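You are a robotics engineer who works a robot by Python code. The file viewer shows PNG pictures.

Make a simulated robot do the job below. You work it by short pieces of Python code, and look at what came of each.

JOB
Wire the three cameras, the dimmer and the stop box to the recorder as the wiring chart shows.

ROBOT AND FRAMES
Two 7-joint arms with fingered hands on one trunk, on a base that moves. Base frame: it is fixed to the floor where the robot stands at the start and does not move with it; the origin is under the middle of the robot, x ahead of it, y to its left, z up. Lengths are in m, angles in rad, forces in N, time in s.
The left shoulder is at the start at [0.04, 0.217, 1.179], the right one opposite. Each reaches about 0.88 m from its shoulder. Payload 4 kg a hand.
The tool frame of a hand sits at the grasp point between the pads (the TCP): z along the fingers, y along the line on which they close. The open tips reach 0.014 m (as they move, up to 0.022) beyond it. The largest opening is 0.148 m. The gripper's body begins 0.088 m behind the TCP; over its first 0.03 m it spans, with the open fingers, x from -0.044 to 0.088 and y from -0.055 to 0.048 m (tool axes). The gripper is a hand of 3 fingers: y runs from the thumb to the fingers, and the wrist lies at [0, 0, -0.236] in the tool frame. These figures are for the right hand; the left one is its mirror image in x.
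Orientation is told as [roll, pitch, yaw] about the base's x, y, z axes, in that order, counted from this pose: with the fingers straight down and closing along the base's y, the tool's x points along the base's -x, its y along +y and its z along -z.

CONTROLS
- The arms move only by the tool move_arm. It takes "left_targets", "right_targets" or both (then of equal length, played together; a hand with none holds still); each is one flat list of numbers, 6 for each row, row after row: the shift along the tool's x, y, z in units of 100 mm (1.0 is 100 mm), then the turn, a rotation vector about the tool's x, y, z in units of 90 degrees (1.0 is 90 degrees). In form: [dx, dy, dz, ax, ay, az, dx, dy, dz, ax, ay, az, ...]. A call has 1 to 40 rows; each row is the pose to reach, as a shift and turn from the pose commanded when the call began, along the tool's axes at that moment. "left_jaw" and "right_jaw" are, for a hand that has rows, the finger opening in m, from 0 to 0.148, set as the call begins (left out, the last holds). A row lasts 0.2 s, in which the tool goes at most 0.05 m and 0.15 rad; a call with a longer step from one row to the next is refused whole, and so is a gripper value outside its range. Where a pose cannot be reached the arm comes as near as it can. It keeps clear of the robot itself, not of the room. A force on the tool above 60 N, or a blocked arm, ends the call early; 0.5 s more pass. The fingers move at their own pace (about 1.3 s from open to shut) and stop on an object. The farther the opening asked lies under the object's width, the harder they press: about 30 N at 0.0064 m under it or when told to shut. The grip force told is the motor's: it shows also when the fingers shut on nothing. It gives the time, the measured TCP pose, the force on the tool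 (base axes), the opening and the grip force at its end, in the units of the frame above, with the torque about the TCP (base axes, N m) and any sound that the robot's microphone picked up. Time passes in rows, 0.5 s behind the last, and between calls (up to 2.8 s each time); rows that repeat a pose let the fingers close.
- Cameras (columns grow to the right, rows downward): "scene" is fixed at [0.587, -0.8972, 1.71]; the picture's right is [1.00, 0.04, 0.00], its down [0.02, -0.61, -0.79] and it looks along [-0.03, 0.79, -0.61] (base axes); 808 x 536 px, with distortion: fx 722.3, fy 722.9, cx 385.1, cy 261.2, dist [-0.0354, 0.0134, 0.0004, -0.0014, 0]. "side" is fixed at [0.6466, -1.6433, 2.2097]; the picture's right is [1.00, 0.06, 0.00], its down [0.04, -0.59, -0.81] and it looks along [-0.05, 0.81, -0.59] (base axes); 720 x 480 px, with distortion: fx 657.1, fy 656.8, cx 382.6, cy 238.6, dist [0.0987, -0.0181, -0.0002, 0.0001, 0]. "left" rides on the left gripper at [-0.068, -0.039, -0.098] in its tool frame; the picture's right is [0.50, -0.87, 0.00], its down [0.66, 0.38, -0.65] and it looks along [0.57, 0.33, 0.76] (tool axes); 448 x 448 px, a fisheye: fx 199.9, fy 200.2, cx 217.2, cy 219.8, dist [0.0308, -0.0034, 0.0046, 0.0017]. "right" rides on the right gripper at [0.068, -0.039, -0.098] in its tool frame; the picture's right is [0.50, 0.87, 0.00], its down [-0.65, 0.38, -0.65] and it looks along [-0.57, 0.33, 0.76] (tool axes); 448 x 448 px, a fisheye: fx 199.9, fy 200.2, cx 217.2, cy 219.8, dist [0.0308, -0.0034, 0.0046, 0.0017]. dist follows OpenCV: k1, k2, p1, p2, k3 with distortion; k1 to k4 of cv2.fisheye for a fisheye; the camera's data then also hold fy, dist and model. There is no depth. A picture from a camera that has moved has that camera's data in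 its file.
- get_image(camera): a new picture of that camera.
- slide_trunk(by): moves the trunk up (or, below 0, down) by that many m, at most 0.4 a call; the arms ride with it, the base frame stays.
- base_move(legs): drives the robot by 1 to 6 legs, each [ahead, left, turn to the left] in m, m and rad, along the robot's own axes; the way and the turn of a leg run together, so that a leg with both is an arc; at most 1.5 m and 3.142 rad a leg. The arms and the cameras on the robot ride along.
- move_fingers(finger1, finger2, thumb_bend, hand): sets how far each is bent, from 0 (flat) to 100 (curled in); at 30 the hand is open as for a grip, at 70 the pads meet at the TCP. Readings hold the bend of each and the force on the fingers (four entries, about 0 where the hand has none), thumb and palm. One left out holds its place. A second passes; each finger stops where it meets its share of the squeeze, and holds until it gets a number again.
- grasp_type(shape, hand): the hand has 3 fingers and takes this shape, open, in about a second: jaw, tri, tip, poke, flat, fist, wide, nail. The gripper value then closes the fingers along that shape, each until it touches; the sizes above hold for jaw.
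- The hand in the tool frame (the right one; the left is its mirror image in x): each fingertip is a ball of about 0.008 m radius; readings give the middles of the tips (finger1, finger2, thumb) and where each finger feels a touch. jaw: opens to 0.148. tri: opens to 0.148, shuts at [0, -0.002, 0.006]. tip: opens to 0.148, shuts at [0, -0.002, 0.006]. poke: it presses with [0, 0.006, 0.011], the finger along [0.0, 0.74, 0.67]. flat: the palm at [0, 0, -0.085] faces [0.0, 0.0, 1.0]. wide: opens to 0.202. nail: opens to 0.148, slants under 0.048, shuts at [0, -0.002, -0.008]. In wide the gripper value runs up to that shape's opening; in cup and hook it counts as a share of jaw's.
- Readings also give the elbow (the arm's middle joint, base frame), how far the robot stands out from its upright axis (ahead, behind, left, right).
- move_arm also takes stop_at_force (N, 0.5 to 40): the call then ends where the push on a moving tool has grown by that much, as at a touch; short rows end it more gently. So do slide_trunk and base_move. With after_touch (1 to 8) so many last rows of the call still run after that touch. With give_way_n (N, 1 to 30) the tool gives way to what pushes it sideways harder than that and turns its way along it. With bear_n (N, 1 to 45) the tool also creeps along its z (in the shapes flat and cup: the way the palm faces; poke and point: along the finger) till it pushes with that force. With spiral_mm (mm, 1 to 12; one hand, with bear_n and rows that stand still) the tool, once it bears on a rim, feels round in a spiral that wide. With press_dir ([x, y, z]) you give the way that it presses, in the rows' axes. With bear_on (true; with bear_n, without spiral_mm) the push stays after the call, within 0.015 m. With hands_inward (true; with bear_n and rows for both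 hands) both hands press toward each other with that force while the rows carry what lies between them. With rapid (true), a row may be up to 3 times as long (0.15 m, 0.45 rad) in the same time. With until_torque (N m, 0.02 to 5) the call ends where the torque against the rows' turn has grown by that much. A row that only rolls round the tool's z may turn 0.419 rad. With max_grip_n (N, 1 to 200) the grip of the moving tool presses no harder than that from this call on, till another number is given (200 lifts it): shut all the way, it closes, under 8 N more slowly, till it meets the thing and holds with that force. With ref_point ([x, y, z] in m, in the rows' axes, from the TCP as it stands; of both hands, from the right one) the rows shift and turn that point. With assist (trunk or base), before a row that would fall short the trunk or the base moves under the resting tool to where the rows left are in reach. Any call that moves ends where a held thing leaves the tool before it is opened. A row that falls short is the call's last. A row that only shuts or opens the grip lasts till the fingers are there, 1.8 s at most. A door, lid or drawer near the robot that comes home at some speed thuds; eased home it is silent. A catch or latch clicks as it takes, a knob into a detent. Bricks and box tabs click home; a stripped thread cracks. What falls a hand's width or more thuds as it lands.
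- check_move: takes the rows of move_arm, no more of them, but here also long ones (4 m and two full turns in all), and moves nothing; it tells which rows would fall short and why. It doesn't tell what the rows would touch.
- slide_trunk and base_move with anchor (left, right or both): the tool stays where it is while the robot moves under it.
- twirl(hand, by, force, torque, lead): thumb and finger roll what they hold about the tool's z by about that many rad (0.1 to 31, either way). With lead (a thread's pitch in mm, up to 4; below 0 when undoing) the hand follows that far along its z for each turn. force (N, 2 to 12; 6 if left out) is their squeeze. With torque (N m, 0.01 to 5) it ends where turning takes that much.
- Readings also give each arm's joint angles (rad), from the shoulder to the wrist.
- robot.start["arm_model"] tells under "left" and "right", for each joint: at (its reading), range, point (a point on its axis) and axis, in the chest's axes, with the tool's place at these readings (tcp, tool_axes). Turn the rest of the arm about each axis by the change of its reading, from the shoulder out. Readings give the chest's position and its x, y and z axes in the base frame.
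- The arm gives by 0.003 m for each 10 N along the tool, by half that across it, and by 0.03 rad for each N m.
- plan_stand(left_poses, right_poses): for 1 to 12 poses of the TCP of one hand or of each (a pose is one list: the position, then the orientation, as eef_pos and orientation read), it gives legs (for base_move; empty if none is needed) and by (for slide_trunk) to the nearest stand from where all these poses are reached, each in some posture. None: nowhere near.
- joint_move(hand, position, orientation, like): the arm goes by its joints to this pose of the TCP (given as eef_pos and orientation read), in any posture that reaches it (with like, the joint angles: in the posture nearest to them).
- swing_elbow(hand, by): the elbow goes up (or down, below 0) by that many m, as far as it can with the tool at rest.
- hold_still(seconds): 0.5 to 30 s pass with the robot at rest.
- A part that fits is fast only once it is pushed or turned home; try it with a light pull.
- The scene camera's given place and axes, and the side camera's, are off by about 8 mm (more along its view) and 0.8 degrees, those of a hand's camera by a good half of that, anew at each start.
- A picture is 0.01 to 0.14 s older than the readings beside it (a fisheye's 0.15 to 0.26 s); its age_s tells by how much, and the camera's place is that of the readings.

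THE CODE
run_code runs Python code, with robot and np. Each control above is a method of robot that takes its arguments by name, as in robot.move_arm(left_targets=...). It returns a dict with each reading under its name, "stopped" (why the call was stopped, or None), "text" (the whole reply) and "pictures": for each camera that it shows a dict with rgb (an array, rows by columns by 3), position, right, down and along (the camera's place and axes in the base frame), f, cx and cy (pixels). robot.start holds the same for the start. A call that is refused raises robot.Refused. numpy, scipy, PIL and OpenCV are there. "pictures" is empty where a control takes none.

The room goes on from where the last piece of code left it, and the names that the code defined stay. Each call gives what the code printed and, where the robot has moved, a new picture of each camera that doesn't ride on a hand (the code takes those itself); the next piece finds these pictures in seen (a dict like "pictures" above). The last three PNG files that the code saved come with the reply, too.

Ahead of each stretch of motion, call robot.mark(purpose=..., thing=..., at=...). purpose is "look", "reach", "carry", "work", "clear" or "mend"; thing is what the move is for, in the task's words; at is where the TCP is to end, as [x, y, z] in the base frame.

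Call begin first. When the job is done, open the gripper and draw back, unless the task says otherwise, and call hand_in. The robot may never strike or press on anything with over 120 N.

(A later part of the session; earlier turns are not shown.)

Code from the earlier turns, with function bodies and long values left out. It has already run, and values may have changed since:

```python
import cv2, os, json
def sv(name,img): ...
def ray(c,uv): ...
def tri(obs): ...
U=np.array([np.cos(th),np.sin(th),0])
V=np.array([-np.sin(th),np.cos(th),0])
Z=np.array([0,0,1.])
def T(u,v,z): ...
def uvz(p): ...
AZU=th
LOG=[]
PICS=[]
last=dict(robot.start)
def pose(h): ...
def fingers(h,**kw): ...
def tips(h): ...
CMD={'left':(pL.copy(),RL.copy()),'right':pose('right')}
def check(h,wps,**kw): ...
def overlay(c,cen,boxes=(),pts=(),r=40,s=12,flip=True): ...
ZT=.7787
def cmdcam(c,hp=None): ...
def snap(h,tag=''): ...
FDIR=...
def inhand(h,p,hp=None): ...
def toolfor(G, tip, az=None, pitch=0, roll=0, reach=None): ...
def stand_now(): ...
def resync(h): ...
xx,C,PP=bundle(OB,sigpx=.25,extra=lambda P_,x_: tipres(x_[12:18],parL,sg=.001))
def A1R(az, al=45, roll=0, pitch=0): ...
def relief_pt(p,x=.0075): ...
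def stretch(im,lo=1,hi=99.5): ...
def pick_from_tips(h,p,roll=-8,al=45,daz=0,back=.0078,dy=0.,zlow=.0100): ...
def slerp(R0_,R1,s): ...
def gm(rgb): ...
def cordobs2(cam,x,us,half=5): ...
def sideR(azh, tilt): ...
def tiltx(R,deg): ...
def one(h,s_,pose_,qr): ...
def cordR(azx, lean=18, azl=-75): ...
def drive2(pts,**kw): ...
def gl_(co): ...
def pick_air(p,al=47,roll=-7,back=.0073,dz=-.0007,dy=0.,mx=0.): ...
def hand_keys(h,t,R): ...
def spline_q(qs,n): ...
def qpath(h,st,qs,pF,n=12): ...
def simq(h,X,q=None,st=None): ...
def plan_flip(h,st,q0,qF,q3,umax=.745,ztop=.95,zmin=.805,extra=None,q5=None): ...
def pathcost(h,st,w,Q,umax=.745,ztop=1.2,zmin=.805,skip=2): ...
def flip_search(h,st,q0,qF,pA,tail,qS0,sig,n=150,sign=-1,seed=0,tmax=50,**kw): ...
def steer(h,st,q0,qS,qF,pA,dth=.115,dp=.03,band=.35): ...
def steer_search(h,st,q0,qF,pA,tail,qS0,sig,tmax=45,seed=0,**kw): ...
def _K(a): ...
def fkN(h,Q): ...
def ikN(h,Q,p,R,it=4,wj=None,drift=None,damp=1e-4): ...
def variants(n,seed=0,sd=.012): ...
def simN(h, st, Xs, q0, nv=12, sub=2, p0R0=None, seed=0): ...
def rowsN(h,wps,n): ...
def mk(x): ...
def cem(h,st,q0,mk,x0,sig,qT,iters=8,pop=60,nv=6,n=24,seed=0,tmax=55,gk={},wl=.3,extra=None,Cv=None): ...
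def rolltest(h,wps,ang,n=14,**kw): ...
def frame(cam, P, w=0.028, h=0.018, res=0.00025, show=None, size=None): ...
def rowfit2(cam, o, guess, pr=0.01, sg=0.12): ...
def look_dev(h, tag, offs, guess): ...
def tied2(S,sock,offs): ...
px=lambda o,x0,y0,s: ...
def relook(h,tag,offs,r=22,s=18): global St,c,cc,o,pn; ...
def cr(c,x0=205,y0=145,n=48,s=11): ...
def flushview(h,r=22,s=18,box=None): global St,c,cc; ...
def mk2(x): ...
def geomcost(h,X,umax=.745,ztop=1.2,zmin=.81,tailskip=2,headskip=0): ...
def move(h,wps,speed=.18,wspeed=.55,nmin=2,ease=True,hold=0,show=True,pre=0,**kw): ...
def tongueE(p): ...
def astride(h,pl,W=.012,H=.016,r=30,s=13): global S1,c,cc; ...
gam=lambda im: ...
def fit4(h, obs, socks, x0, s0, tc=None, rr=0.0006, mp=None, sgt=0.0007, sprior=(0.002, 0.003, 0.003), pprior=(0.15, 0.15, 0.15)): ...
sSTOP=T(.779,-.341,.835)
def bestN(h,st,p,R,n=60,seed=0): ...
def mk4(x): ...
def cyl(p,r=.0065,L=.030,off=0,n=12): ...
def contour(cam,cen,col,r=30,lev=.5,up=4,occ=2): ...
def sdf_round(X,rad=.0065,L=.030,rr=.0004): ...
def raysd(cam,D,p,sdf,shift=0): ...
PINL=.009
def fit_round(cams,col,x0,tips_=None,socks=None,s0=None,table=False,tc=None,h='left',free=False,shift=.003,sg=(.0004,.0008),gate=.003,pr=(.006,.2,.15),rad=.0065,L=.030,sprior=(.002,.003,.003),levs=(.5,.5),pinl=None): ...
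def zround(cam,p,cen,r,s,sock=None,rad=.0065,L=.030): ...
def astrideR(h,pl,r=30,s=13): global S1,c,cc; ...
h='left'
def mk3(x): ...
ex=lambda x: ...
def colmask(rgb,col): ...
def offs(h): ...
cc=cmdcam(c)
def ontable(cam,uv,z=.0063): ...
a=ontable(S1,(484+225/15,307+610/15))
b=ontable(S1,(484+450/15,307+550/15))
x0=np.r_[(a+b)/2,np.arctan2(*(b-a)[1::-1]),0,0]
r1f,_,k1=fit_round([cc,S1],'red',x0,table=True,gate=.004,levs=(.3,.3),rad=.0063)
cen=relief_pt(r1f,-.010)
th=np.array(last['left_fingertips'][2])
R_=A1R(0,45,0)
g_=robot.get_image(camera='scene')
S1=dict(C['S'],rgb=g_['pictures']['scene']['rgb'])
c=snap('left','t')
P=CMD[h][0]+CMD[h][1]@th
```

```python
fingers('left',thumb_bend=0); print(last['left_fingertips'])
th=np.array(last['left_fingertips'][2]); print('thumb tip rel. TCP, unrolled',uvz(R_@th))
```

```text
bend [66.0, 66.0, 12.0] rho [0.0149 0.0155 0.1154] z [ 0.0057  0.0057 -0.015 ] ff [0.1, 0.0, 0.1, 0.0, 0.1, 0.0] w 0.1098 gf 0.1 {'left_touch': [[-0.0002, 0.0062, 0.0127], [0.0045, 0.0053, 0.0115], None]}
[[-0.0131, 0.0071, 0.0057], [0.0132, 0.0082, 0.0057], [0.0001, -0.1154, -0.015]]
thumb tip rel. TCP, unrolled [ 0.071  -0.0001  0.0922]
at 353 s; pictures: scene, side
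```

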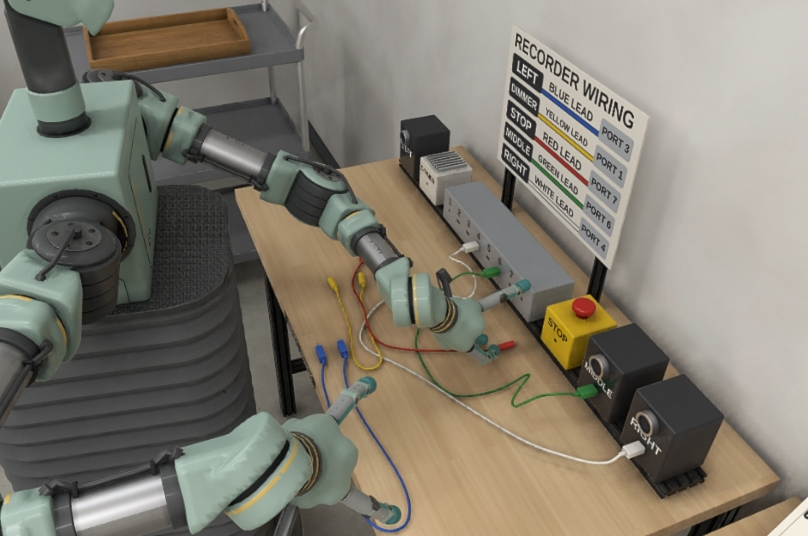

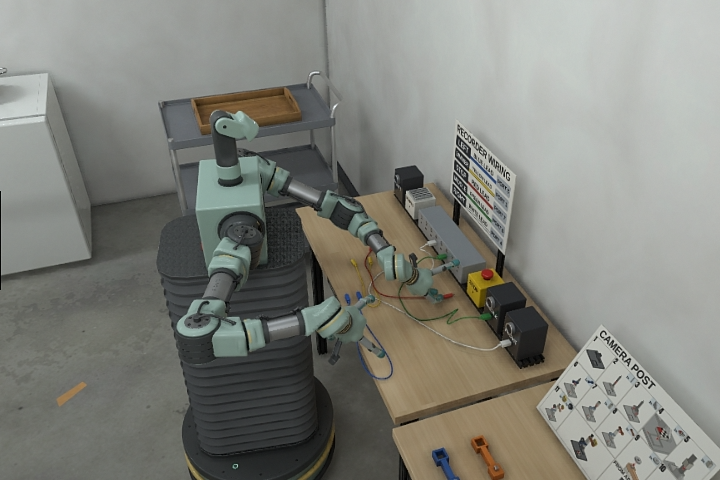

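```python
pk=pick_from_tips('left',r1f,roll=0,al=45,daz=0,back=-.004,zlow=.0102); print(uvz(pk[0]),uvz(pk[0]-CMD['left'][0]),uvz(pk[0]+pk[1]@th))
w=[(pk[0]+.014*Z-.004*U,pk[1]),pk]; t_=check(h,w,speed=.035,wspeed=.4).split('\n')[0]; print(t_)
if t_.startswith('every'):
    r=move(h,w,speed=.03,wspeed=.4,hold=3,max_grip_n=24); tips(h); print(last['left_fingertips'])
```

```text
[ 0.7121 -0.2808  0.7987] [ 0.0278  0.0016 -0.0169] [ 0.7831 -0.2805  0.8909]
every row is in reach
t 355.1 left uvz [ 0.7125 -0.28    0.7995] F [0.1 0.6 1. ] w 0.1134 gf 0.1 q [ 1.15 -0.12 -1.59  1.04  0.85 -1.55 -1.12]
  rows 10 err mm [0.4 0.7 0.8] rot [-0.001  0.001  0.003]
bend [66.0, 66.0, 12.0] rho [0.0149 0.0161 0.1181] z [ 0.0057  0.0061 -0.0191] ff [0.2, 0.4, 0.0, 0.1, 0.1, 0.0] w 0.1134 gf 0.1 {'left_touch': [None, [0.0071, 0.0091, 0.0076], None]}
[[-0.0131, 0.0071, 0.0057], [0.0137, 0.0085, 0.0061], [0.0001, -0.1181, -0.0191]]
at 355 s; pictures: scene, side
```

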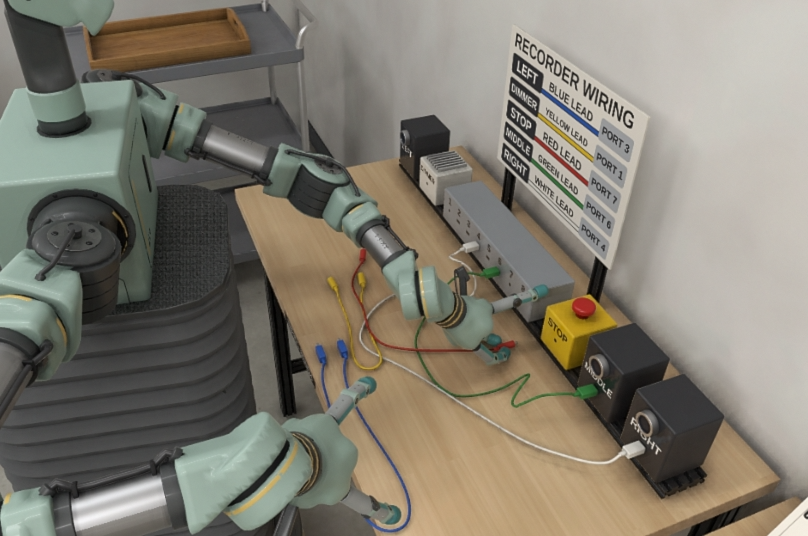

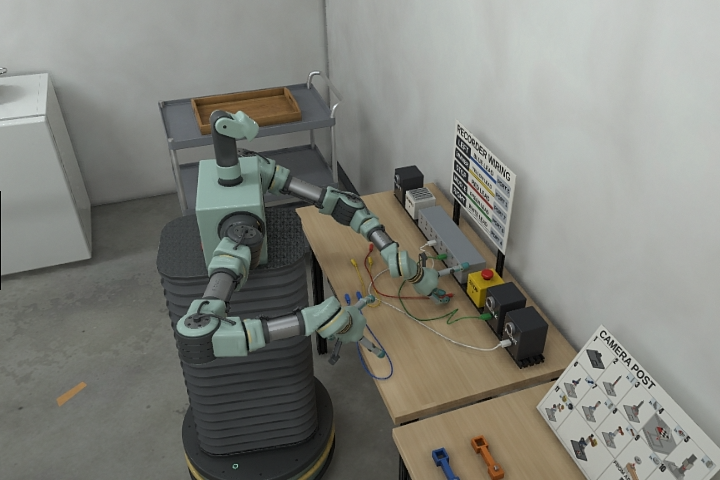

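```python
astrideR('left',r1f,r=35,s=12)
```

```text
tips in plug frame (measured) [[-11.4, 13.9, 5.2], [-12.0, -12.9, 4.0], [59.9, 1.0, 111.1]]
crop origin 161 176 scale 12 size 840 
crop origin 466 311 scale 12 size 840
at 355 s; pictures: a.png
```

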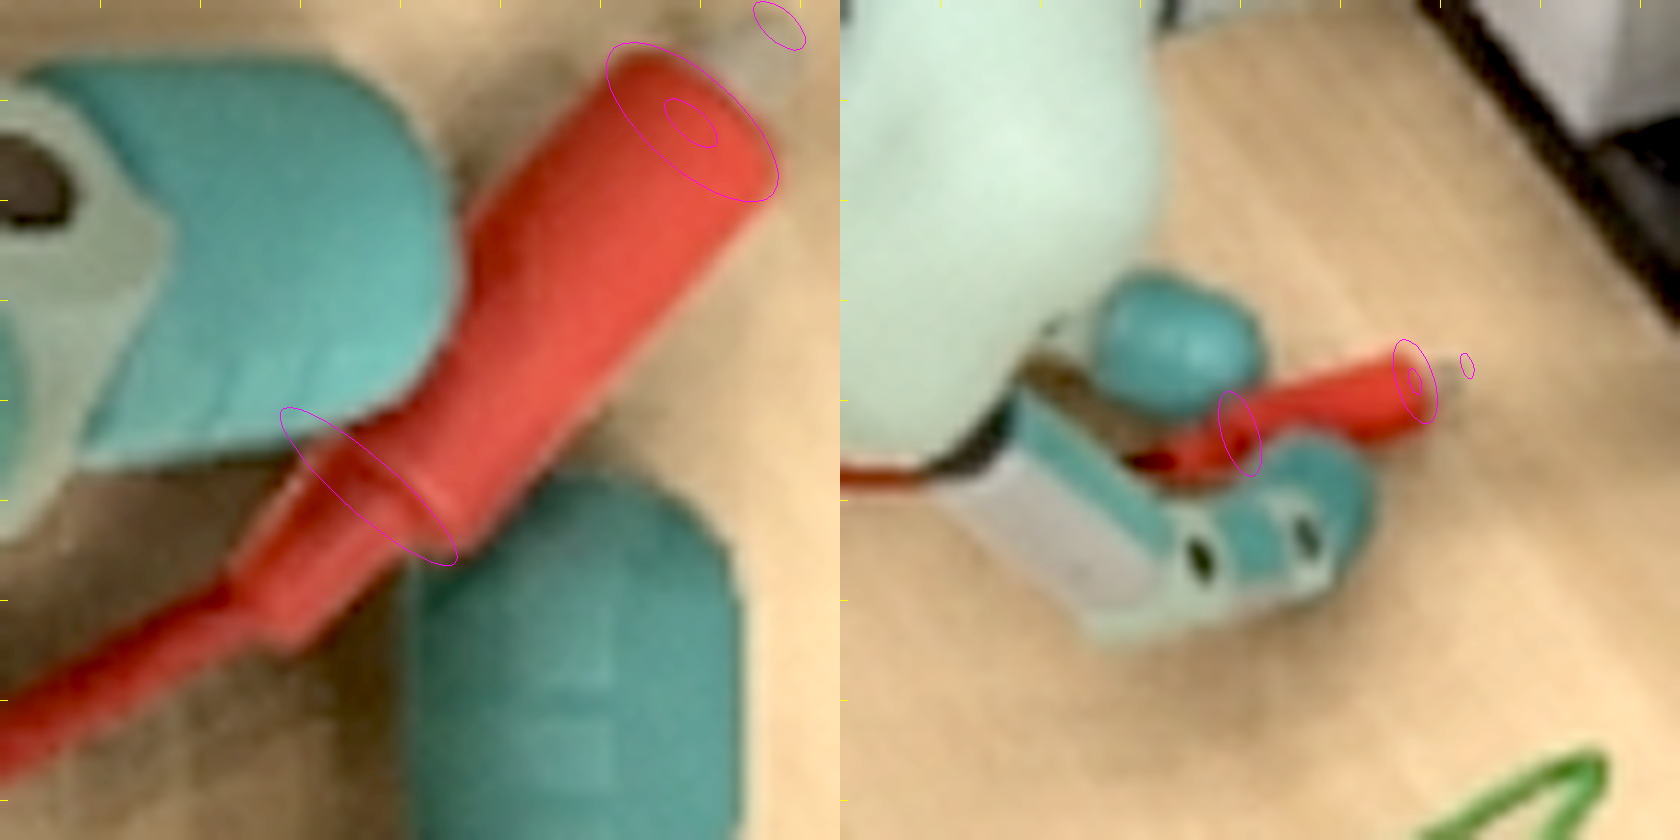

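```python
fingers('left',finger1=70,finger2=70); offs('left')
```

```text
bend [69.0, 64.0, 11.0] rho [0.0086 0.0156 0.1179] z [ 0.0064  0.0096 -0.0202] ff [6.2, 5.9, 0.0, 0.0, 0.0, 0.0] w 0.111 gf 6.0 {'left_touch': [[-0.0024, 0.0058, 0.0091], [0.0099, 0.0065, 0.0106], None]}
tips [[-6.7, 5.4, 6.4], [14.6, 5.5, 9.6]] touch-centre [-0.2  0.7  1.9] below axis 1.8 F [0.7 1.3 1.2]
at 357 s; pictures: scene, side
```

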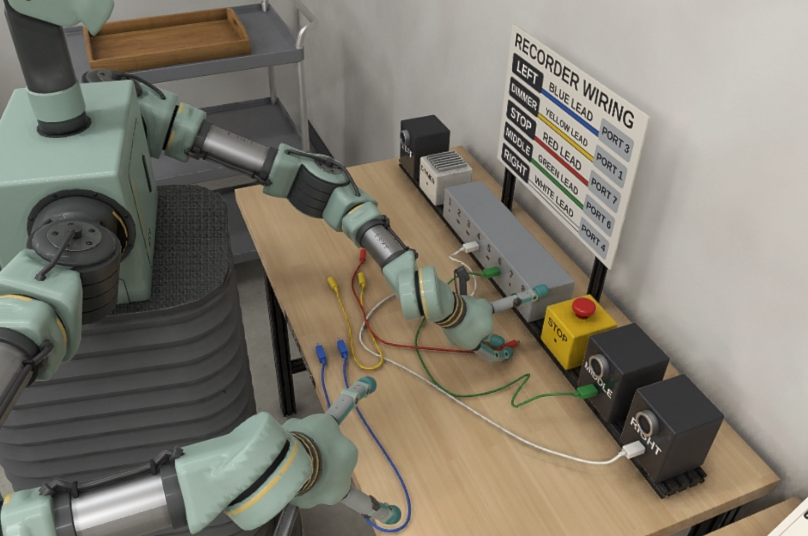

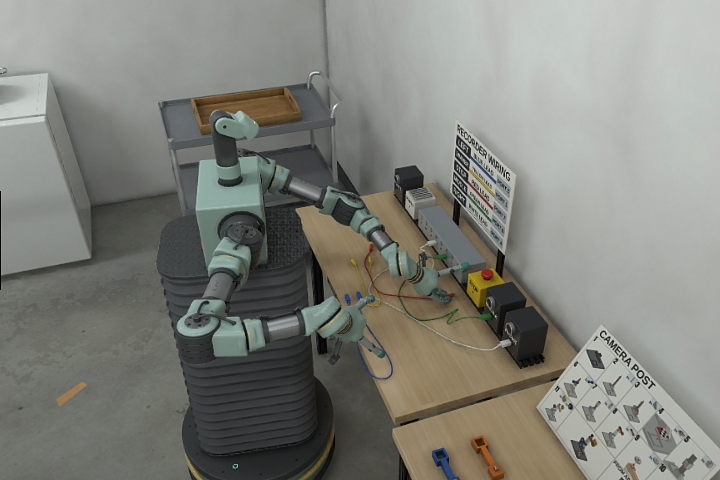

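```python
astrideR('left',r1f,r=35,s=12)
tc=np.array(last['left_touch'][:2]); pg,_,k1=fit_round([cc,S1],'red',np.r_[r1f[:3]+T(.002,0,.002),r1f[3:]],tc=tc,gate=.003,levs=(.3,.3),rad=.0063)
G=inhand(h,pg); print(G)
```

```text
tips in plug frame (measured) [[-10.0, 7.5, 6.1], [-7.7, -13.8, 3.8], [58.7, 0.7, 111.9]]
crop origin 161 176 scale 12 size 840 
crop origin 466 311 scale 12 size 840 
centre [ 0.7271 -0.283   0.7857] az 5.2 pitch 0.9 rad 6.30 L 30.0 pts [138, 41] rms 0.18 sd [0.7 0.3 0.9] [1.  1.6] shift [-1.2 -0.9 -1.4]
(array([ 0.0023, -0.0014,  0.0198]), array([[-0.0866, -0.9962,  0.0014],
       [-0.7157,  0.0613, -0.6957],
       [ 0.693 , -0.0613, -0.7184]]))
at 357 s; pictures: a.png
```

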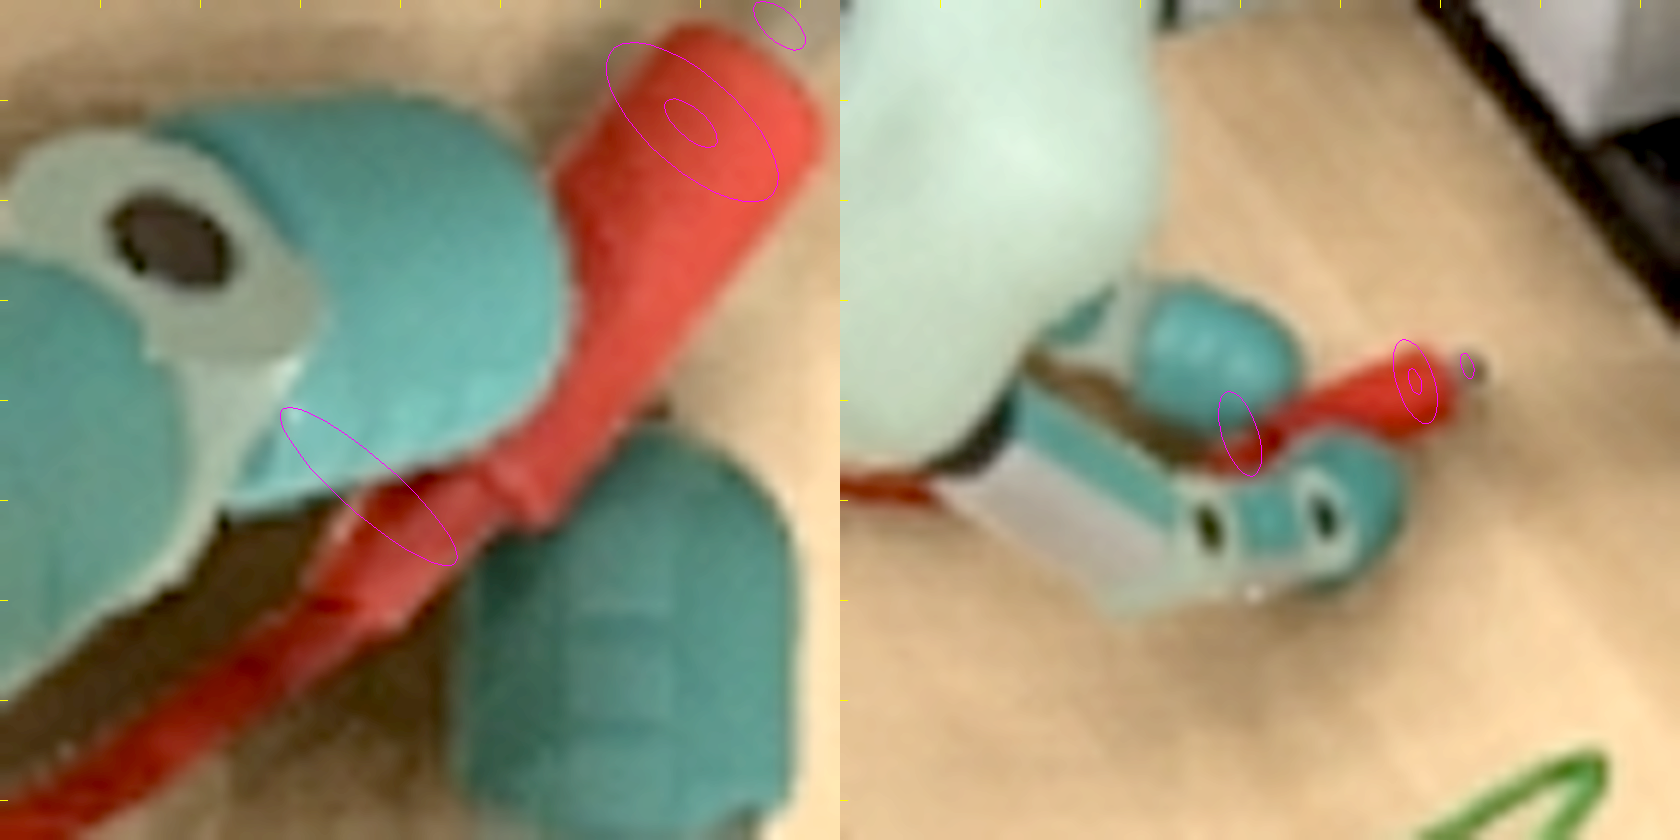

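```python
fingers('left',finger2=68); offs('left')
```

```text
bend [70.0, 66.0, 26.0] rho [0.0057 0.0145 0.114 ] z [ 0.0074  0.0082 -0.015 ] ff [8.0, 4.6, 0.1, 0.0, 0.1, 0.1] w 0.1042 gf 6.4 {'left_touch': [[-0.0001, 0.0062, 0.0114], [0.0096, 0.0049, 0.0148], None]}
tips [[-4.7, 3.2, 7.4], [14.4, 1.9, 8.2]] touch-centre [-0.1  3.   5.3] below axis 5.8 F [-0.3  0.   5.4]
at 358 s; pictures: scene, side
```

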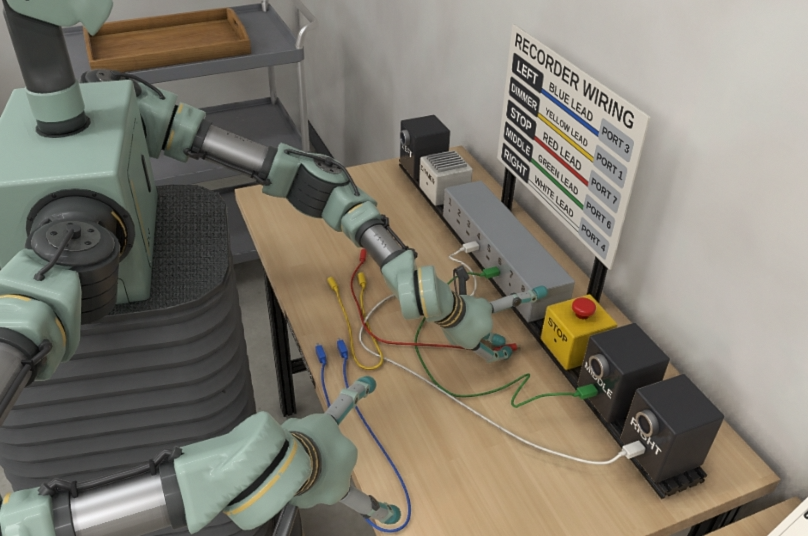

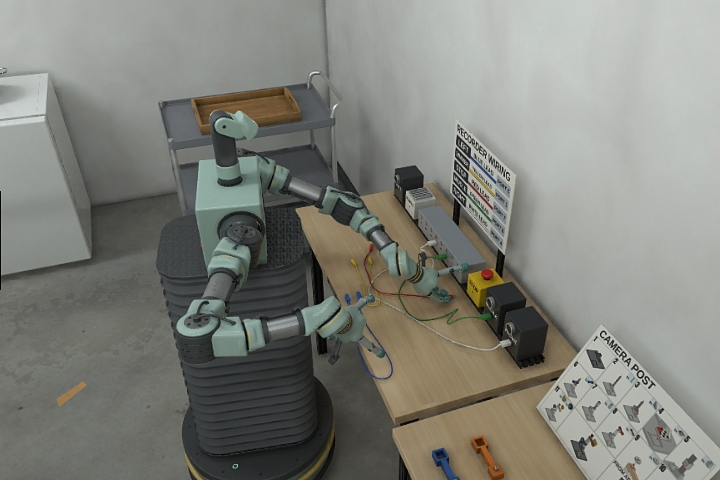

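```python
astrideR('left',r1f,r=35,s=12)
tc=np.array(last['left_touch'][:2]); pg,_,k1=fit_round([cc,S1],'red',pg,tc=tc,gate=.003,levs=(.3,.3),rad=.0063)
G=inhand(h,pg); print(G)
```

```text
tips in plug frame (measured) [[-8.1, 5.8, 8.7], [-6.5, -13.3, 9.1], [59.0, 1.7, 107.3]]
crop origin 161 176 scale 12 size 840 
crop origin 466 311 scale 12 size 840 
centre [ 0.7224 -0.2872  0.7867] az -8.9 pitch 0.9 rad 6.30 L 30.0 pts [69, 36] rms 0.45 sd [1.  0.6 1.3] [2.4 2. ] shift [ 2.4 -1.9 -1.3]
(array([0.0065, 0.0013, 0.0158]), array([[ 0.1594, -0.9872, -0.0024],
       [-0.7086, -0.1127, -0.6966],
       [ 0.6874,  0.1127, -0.7175]]))
at 359 s; pictures: a.png
```

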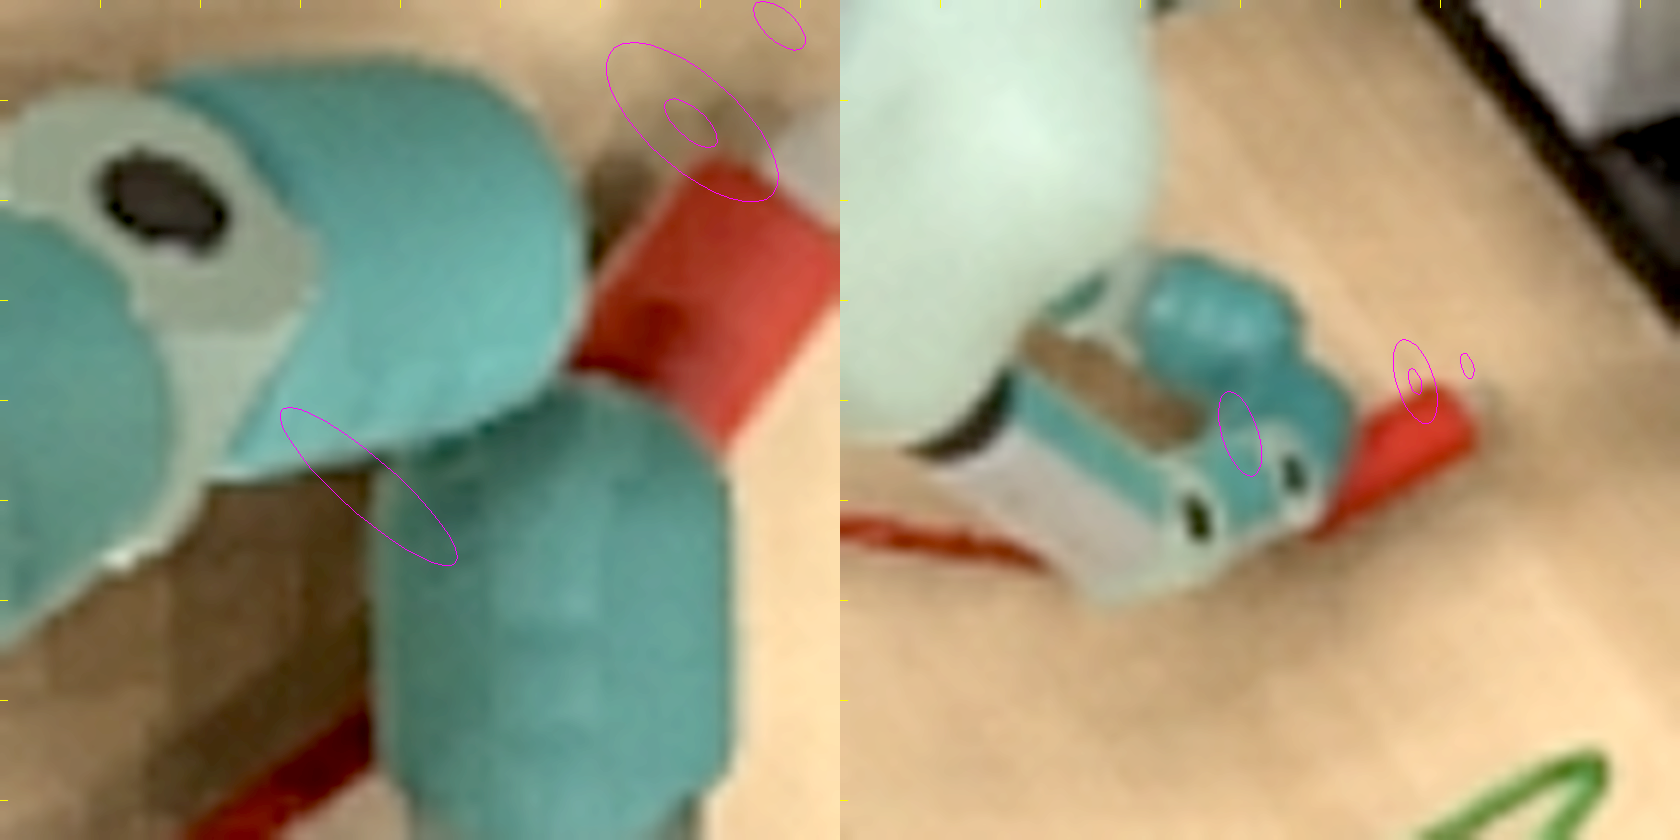

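```python
r=move(h,[(CMD[h][0]+.016*Z-.008*V-.003*U,CMD[h][1])],speed=.05,max_grip_n=14)
fingers('left',finger1=66,finger2=66,thumb_bend=5); print(last['left_fingertips'])
```

```text
t 360.0 left uvz [ 0.7081 -0.2877  0.8161] F [ 0.6 -0.8  0.1] w 0.1098 gf 0.1 q [ 1.17 -0.13 -1.57  1.06  0.87 -1.6  -1.11]
  rows 2 err mm [-1.   1.   1.4] rot [-0.003  0.002  0.003]
bend [66.0, 66.0, 11.0] rho [0.0153 0.0143 0.1154] z [ 0.0061  0.006  -0.0165] ff [0.1, 0.0, 0.1, 0.0, 0.0, 0.0] w 0.1105 gf 0.0 {'left_touch': [[-0.0001, 0.0062, 0.0114], [0.0096, 0.0049, 0.0148], None]}
[[-0.0135, 0.0073, 0.0061], [0.0127, 0.0066, 0.006], [0.0002, -0.1154, -0.0165]]
at 361 s; pictures: scene, side
```

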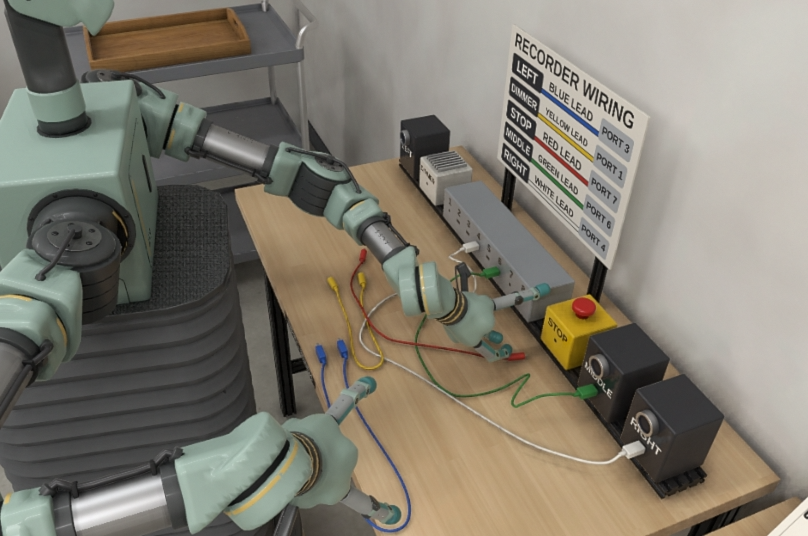

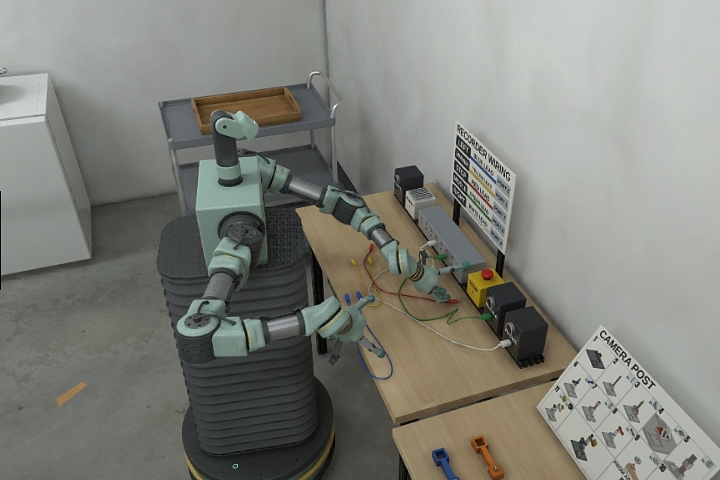

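```python
c=snap('left','g'); cc=cmdcam(c); S1=dict(C['S'],rgb=robot.get_image(camera='scene')['pictures']['scene']['rgb'])
x0=np.r_[T(.724,-.294,ZT+.007),AZU+np.radians(12),0,0]
r1f,_,k1=fit_round([cc,S1],'red',x0,table=True,gate=.005,levs=(.3,.3),rad=.0063)
cen=relief_pt(r1f,-.010); sv('a.png',np.hstack([zround(k1[0],r1f,cen,35,12),zround(k1[1],r1f,cen,35,12)]))
```

```text
centre [ 0.7236 -0.2961  0.7854] az -10.6 pitch -0.5 rad 6.30 L 30.0 pts [75, 79] rms 0.73 sd [1.9 0.6 1. ] [1. 1.] shift [  7.7 -11.5  -3.5]
crop origin 162 170 scale 12 size 840 
crop origin 478 322 scale 12 size 840
at 361 s; pictures: a.png
```

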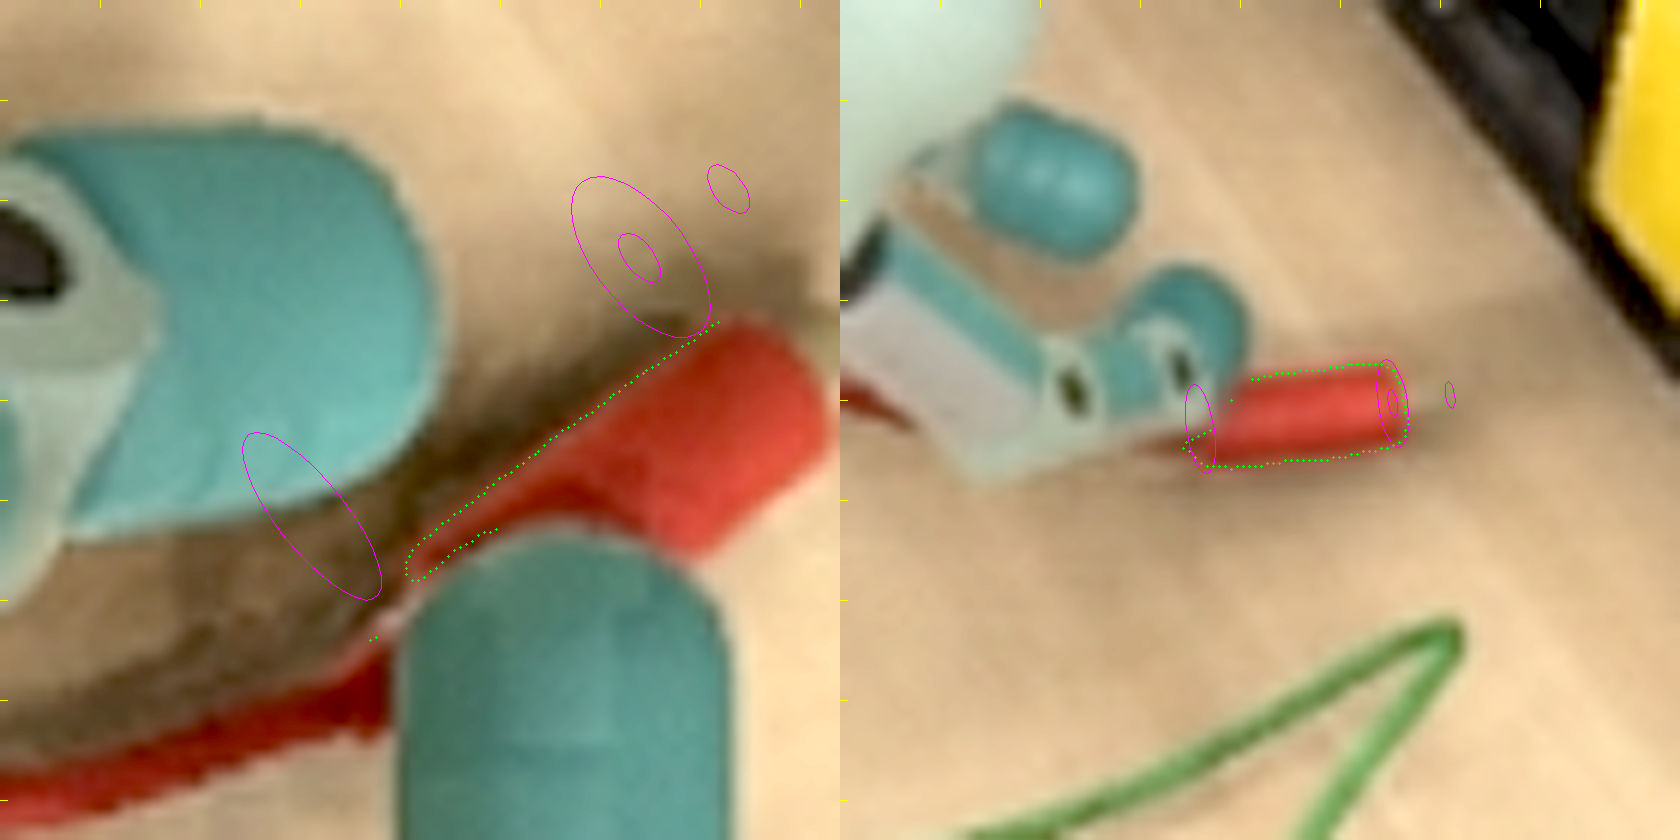

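```python
x0=np.r_[T(.725,-.311,ZT+.007),AZU+np.radians(-10),0,0]
r1f,_,k1=fit_round([cc,S1],'red',x0,table=True,gate=.004,levs=(.3,.3),rad=.0063)
cA=[c_ for c_ in PICS if c_['tag']=='stopA'][0]; ca=cmdcam(cA)
def onplane(cam,uv,u=.779):
    d=ray(cam,np.array(uv,float))[0]; return cam['position']+d*(u-cam['position']@U)/(d@U)
for nm,uv in dict(TL=(638,252),TR=(585,392),BL=(441,186)).items(): print(nm,uvz(onplane(ca,np.array(uv)*448/900-.25)))
print('button',[uvz(tri([(ca,np.array(a)*448/900),(S1,np.array(b))])[0]) for a,b in [((693,301),(584,304))]])
cen=relief_pt(r1f,-.010); sv('a.png',np.hstack([zround(k1[0],r1f,cen,35,12),zround(k1[1],r1f,cen,35,12)]))
th=np.array(last['left_fingertips'][2])
for al in(45,48,50):
    pk=pick_from_tips('left',r1f,roll=0,al=al,daz=0,back=-.004,zlow=.0095); print(al,uvz(pk[0]),uvz(pk[0]+pk[1]@th))
```

```text
centre [ 0.7269 -0.3113  0.785 ] az -13.2 pitch -0.5 rad 6.30 L 30.0 pts [128, 77] rms 0.34 sd [0.7 0.4 0.9] [0.7 0.8] shift [-1.8 -0.8 -1.2]
TL [ 0.779  -0.2974  0.8771]
TR [ 0.779  -0.376   0.8798]
BL [ 0.779  -0.3006  0.8022]
button [array([ 0.8252, -0.3388,  0.9025])]
crop origin 174 180 scale 12 size 840 
crop origin 478 321 scale 12 size 840 
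45 [ 0.7164 -0.3092  0.7977] [ 0.7844 -0.3254  0.8909]
48 [ 0.716  -0.3091  0.7977] [ 0.7791 -0.3242  0.8945]
50 [ 0.7157 -0.309   0.7977] [ 0.7755 -0.3233  0.8967]
at 361 s; pictures: a.png
```

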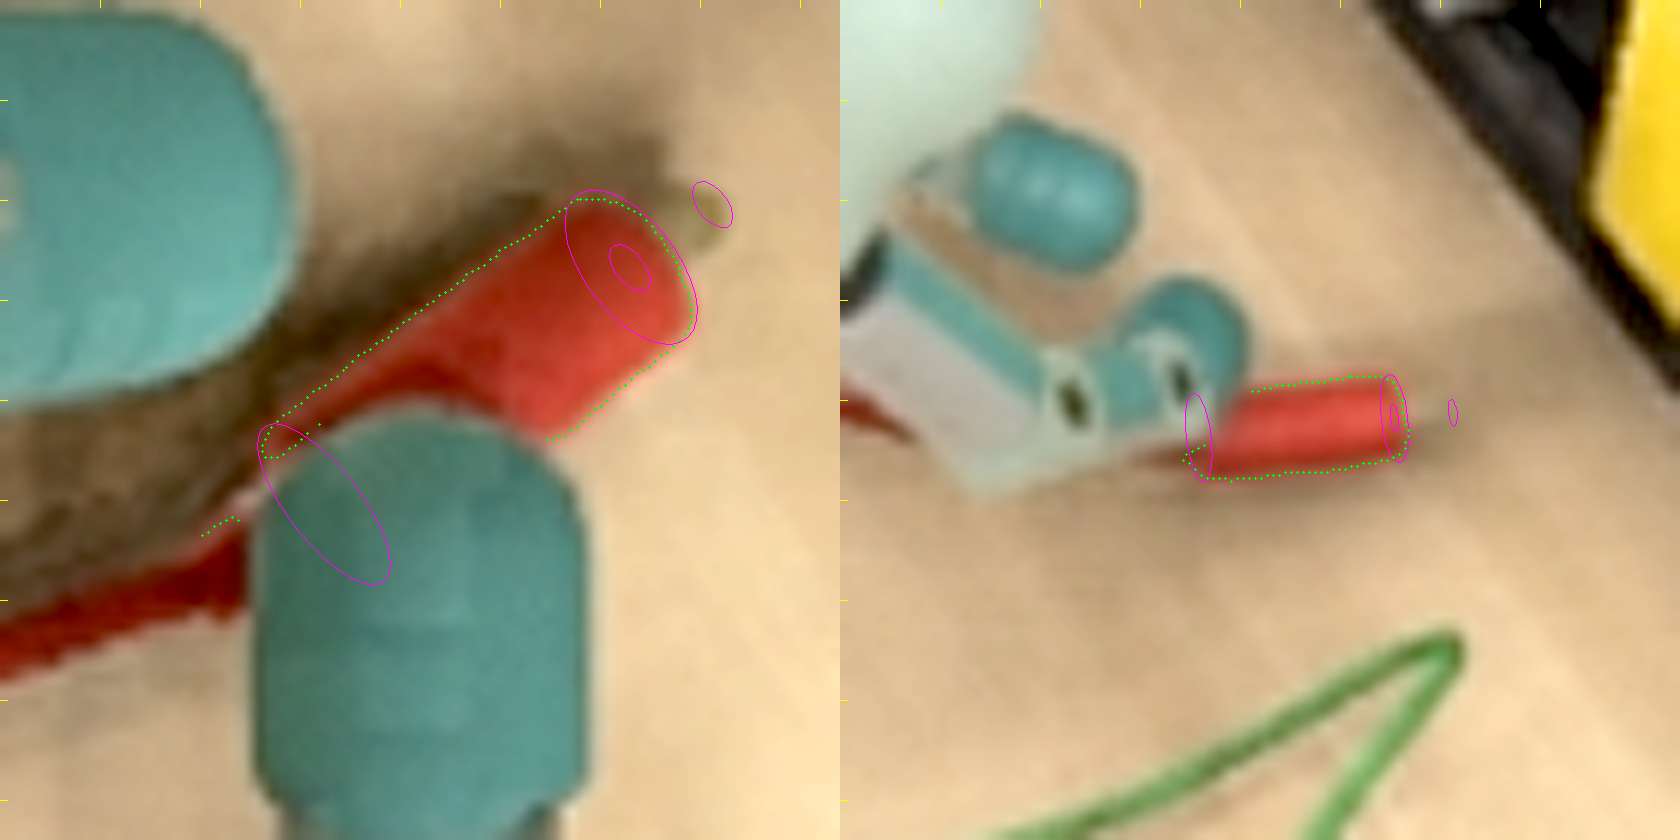

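```python
import inspect
c=snap('left','r1 hover'); 
St_=robot.get_image(camera='scene')['pictures']['scene']
from PIL import Image
Image.fromarray(c['rgb']).resize((896,896),Image.LANCZOS).save('a.png')
Image.fromarray(St_['rgb']).resize((1616,1072),Image.LANCZOS).save('b.png')
print(uvz(r1f[:3]),np.degrees(r1f[3]-AZU))
```

```text
[ 0.7269 -0.3113  0.785 ] -13.236575903873648
at 361 s; pictures: a.png, b.png
```

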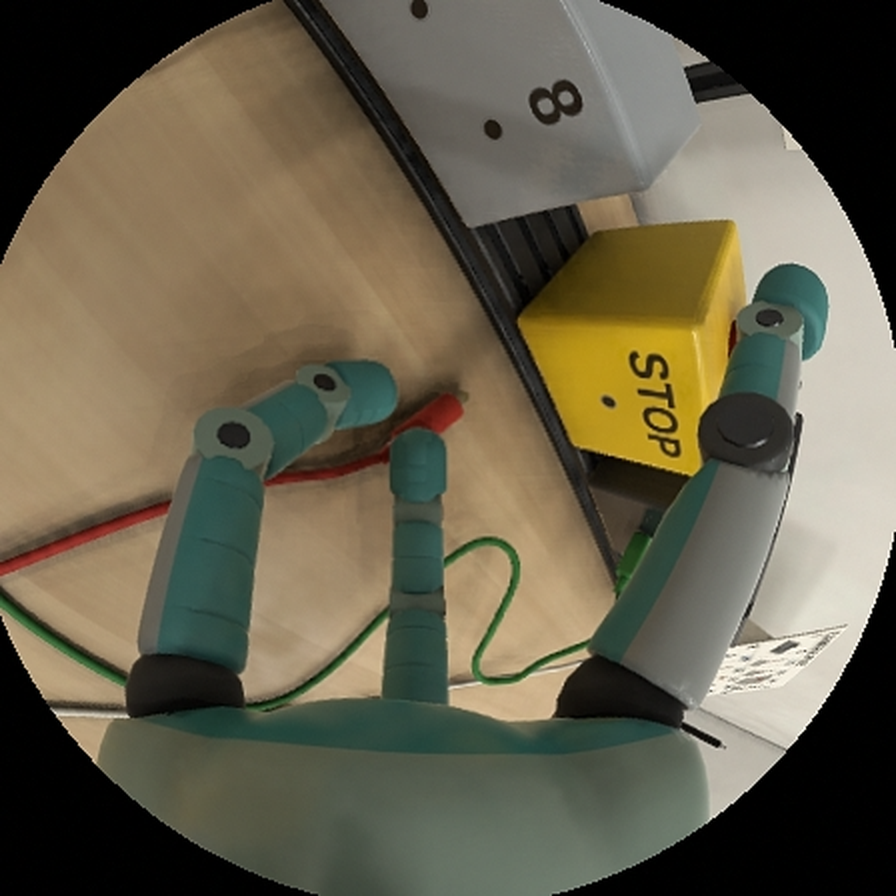

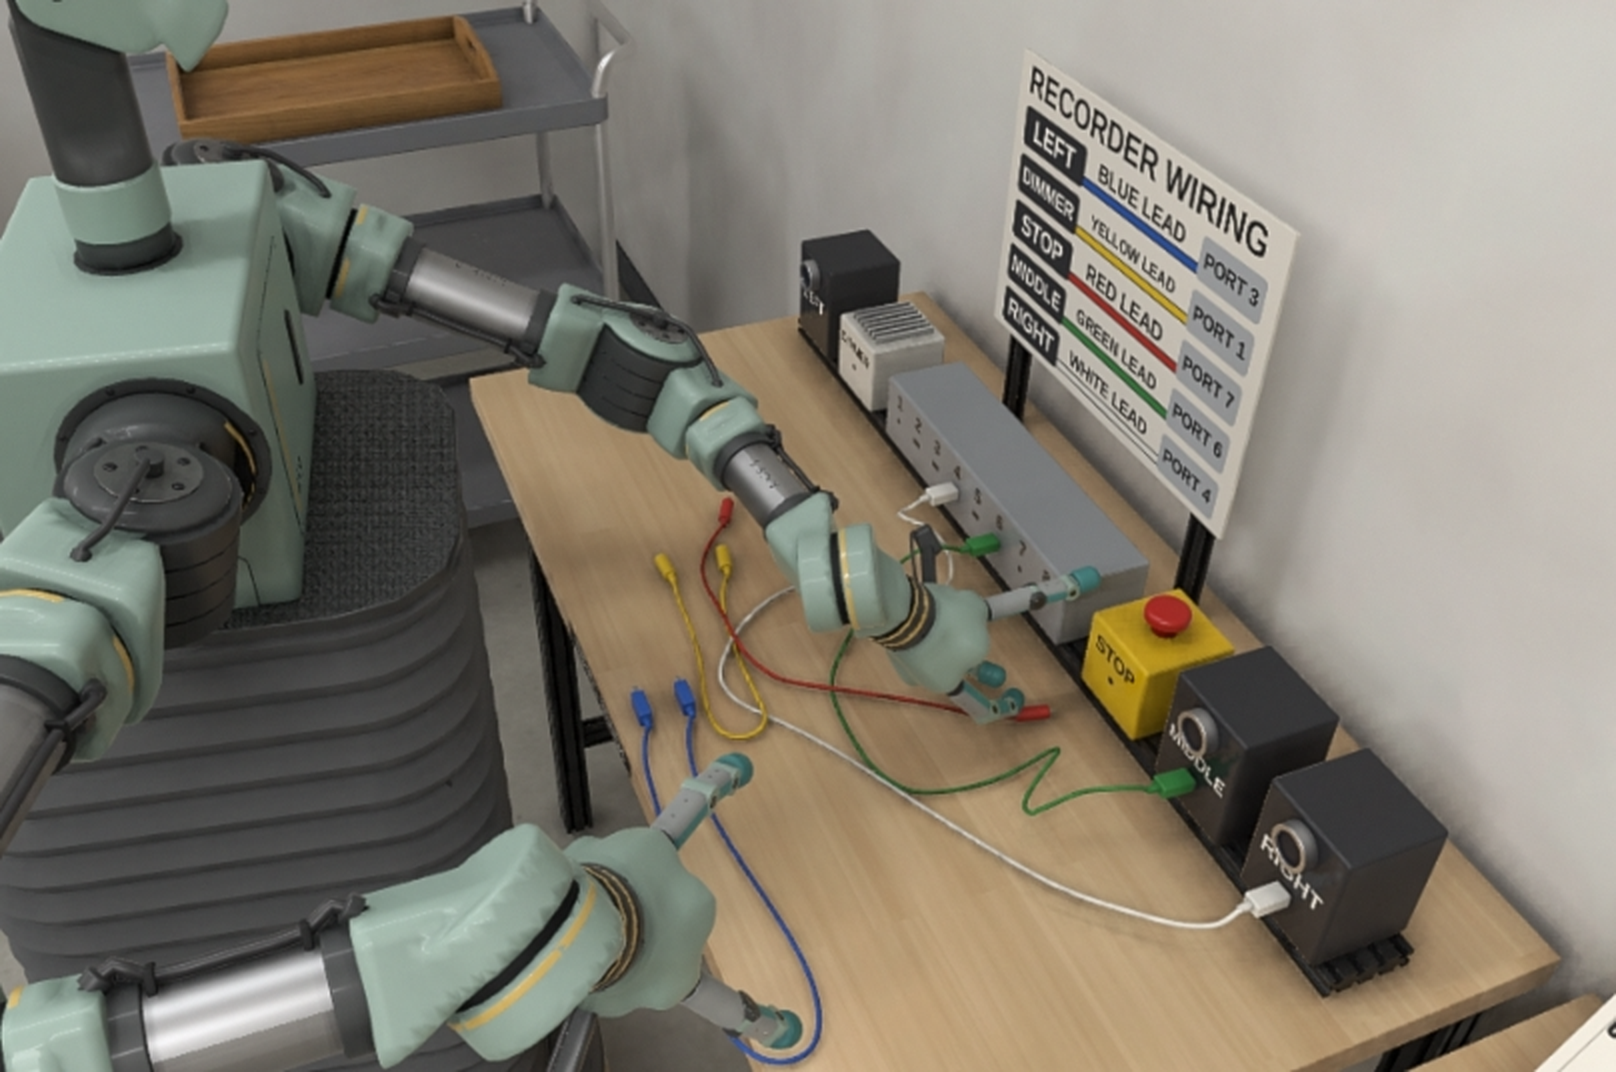

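```python
h='left'
tips(h)
pk=pick_from_tips('left',r1f,roll=0,al=48,back=-.004,zlow=.0092)
print(uvz(pk[0]),uvz(CMD[h][0]),uvz(pose(h)[0]))
th=np.array(last['left_fingertips'][2]); print('thumb',uvz(pk[0]+pk[1]@th))
mid=(CMD[h][0]*.3+pk[0]*.7); mid[2]=pk[0][2]+.013
wp=[(mid,slerp(CMD[h][1],pk[1],.85)),pk]
print(check(h,wp,speed=.04)[:600])
G0=inhand(h,r1f,pk)
for rl in(0,-15,-25,-35):
    pi=toolfor(G0,sSTOP+.009*U,roll=np.radians(rl),reach=.015+PINL)
    print(rl,uvz(pi[0]),'thumb',uvz(pi[0]+pi[1]@th),bestN(h,stand_now(),*pi))
print(PINL)
```

```text
bend [66.0, 66.0, 11.0] rho [0.0153 0.0143 0.1154] z [ 0.0061  0.006  -0.0165] ff [0.1, 0.0, 0.1, 0.0, 0.0, 0.0] w 0.1105 gf 0.0 {'left_touch': [[-0.0001, 0.0062, 0.0114], [0.0096, 0.0049, 0.0148], None]}
[ 0.716  -0.3091  0.7974] [ 0.7091 -0.2888  0.8147] [ 0.7083 -0.2876  0.8158]
thumb [ 0.7791 -0.3242  0.8942]
every row is in reach
left fingertips at the last pose, as now bent (base frame): [[0.776, 0.016, 0.788], [0.781, -0.009, 0.789], [0.843, 0.015, 0.894]]
0 [ 0.7527 -0.3414  0.8473] thumb [ 0.8168 -0.3416  0.9447] {}
-15 [ 0.7527 -0.3382  0.847 ] thumb [ 0.8168 -0.3132  0.9411] {1: (0.15, [1.36, -0.25, -1.96, 0.77, -2.71, 1.04, 1.58]), -1: (0.18, [1.22, -0.22, -1.57, 0.77, 0.73, -1.16, -1.17])}
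-25 [ 0.7527 -0.3362  0.8463] thumb [ 0.8168 -0.2952  0.9347] {1: (0.19, [1.46, -0.2, -2.19, 0.91, -2.67, 0.86, 2.02]), -1: (0.28, [1.2, -0.12, -1.58, 0.91, 0.65, -1.07, -1.01])}
-35 [ 0.7527 -0.3343  0.8453] thumb [ 0.8168 -0.2786  0.9252] {1: (0.1, [0.79, -0.22, -0.68, 1.0, 2.76, 1.0, 1.03]), -1: (0.36, [1.17, -0.05, -1.59, 1.0, 0.52, -0.95, -0.85])}
0.009
at 361 s; pictures: scene, side
```

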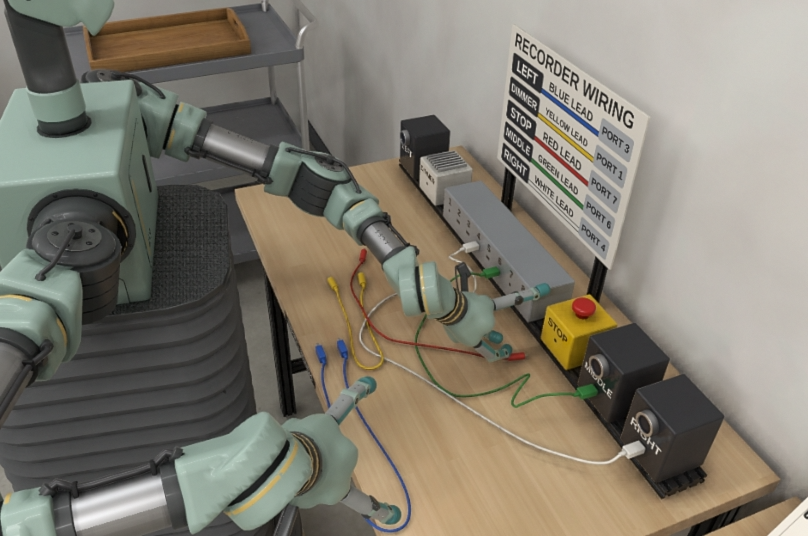

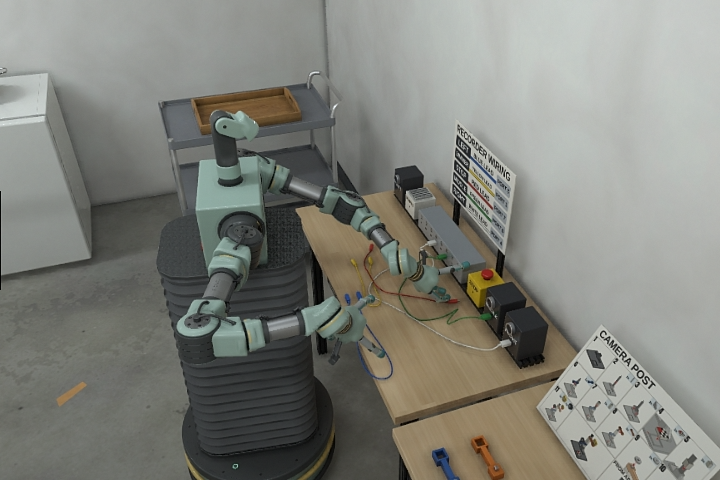

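```python
print(type(LOG),len(LOG)); 
for e in LOG[-22:]:
    try:
        t=np.array(e['left_fingertips']); print(round(e.get('time',0),1),e['left_bend'],'sep %.1f'%(np.linalg.norm(t[0]-t[1])*1e3),e['left_finger forces'][:2],uvz(np.array(e['left_eef_pos'])),e['left_touch'][:2],uvz(e['left_contact_force']).round(1))
    except Exception as ex: print(ex, type(e)); break
print(FDIR)
```

```text
<class 'list'> 165
'left_touch' <class 'dict'>
{'left': {'f1': array([-0.866,  0.5  ,  0.   ]), 'f2': array([0.866, 0.5  , 0.   ]), 'th': array([ 0., -1.,  0.])}, 'right': {'f1': array([0.866, 0.5  , 0.   ]), 'f2': array([-0.866,  0.5  ,  0.   ]), 'th': array([ 0., -1.,  0.])}}
at 361 s; pictures: none, as the robot has not moved
```

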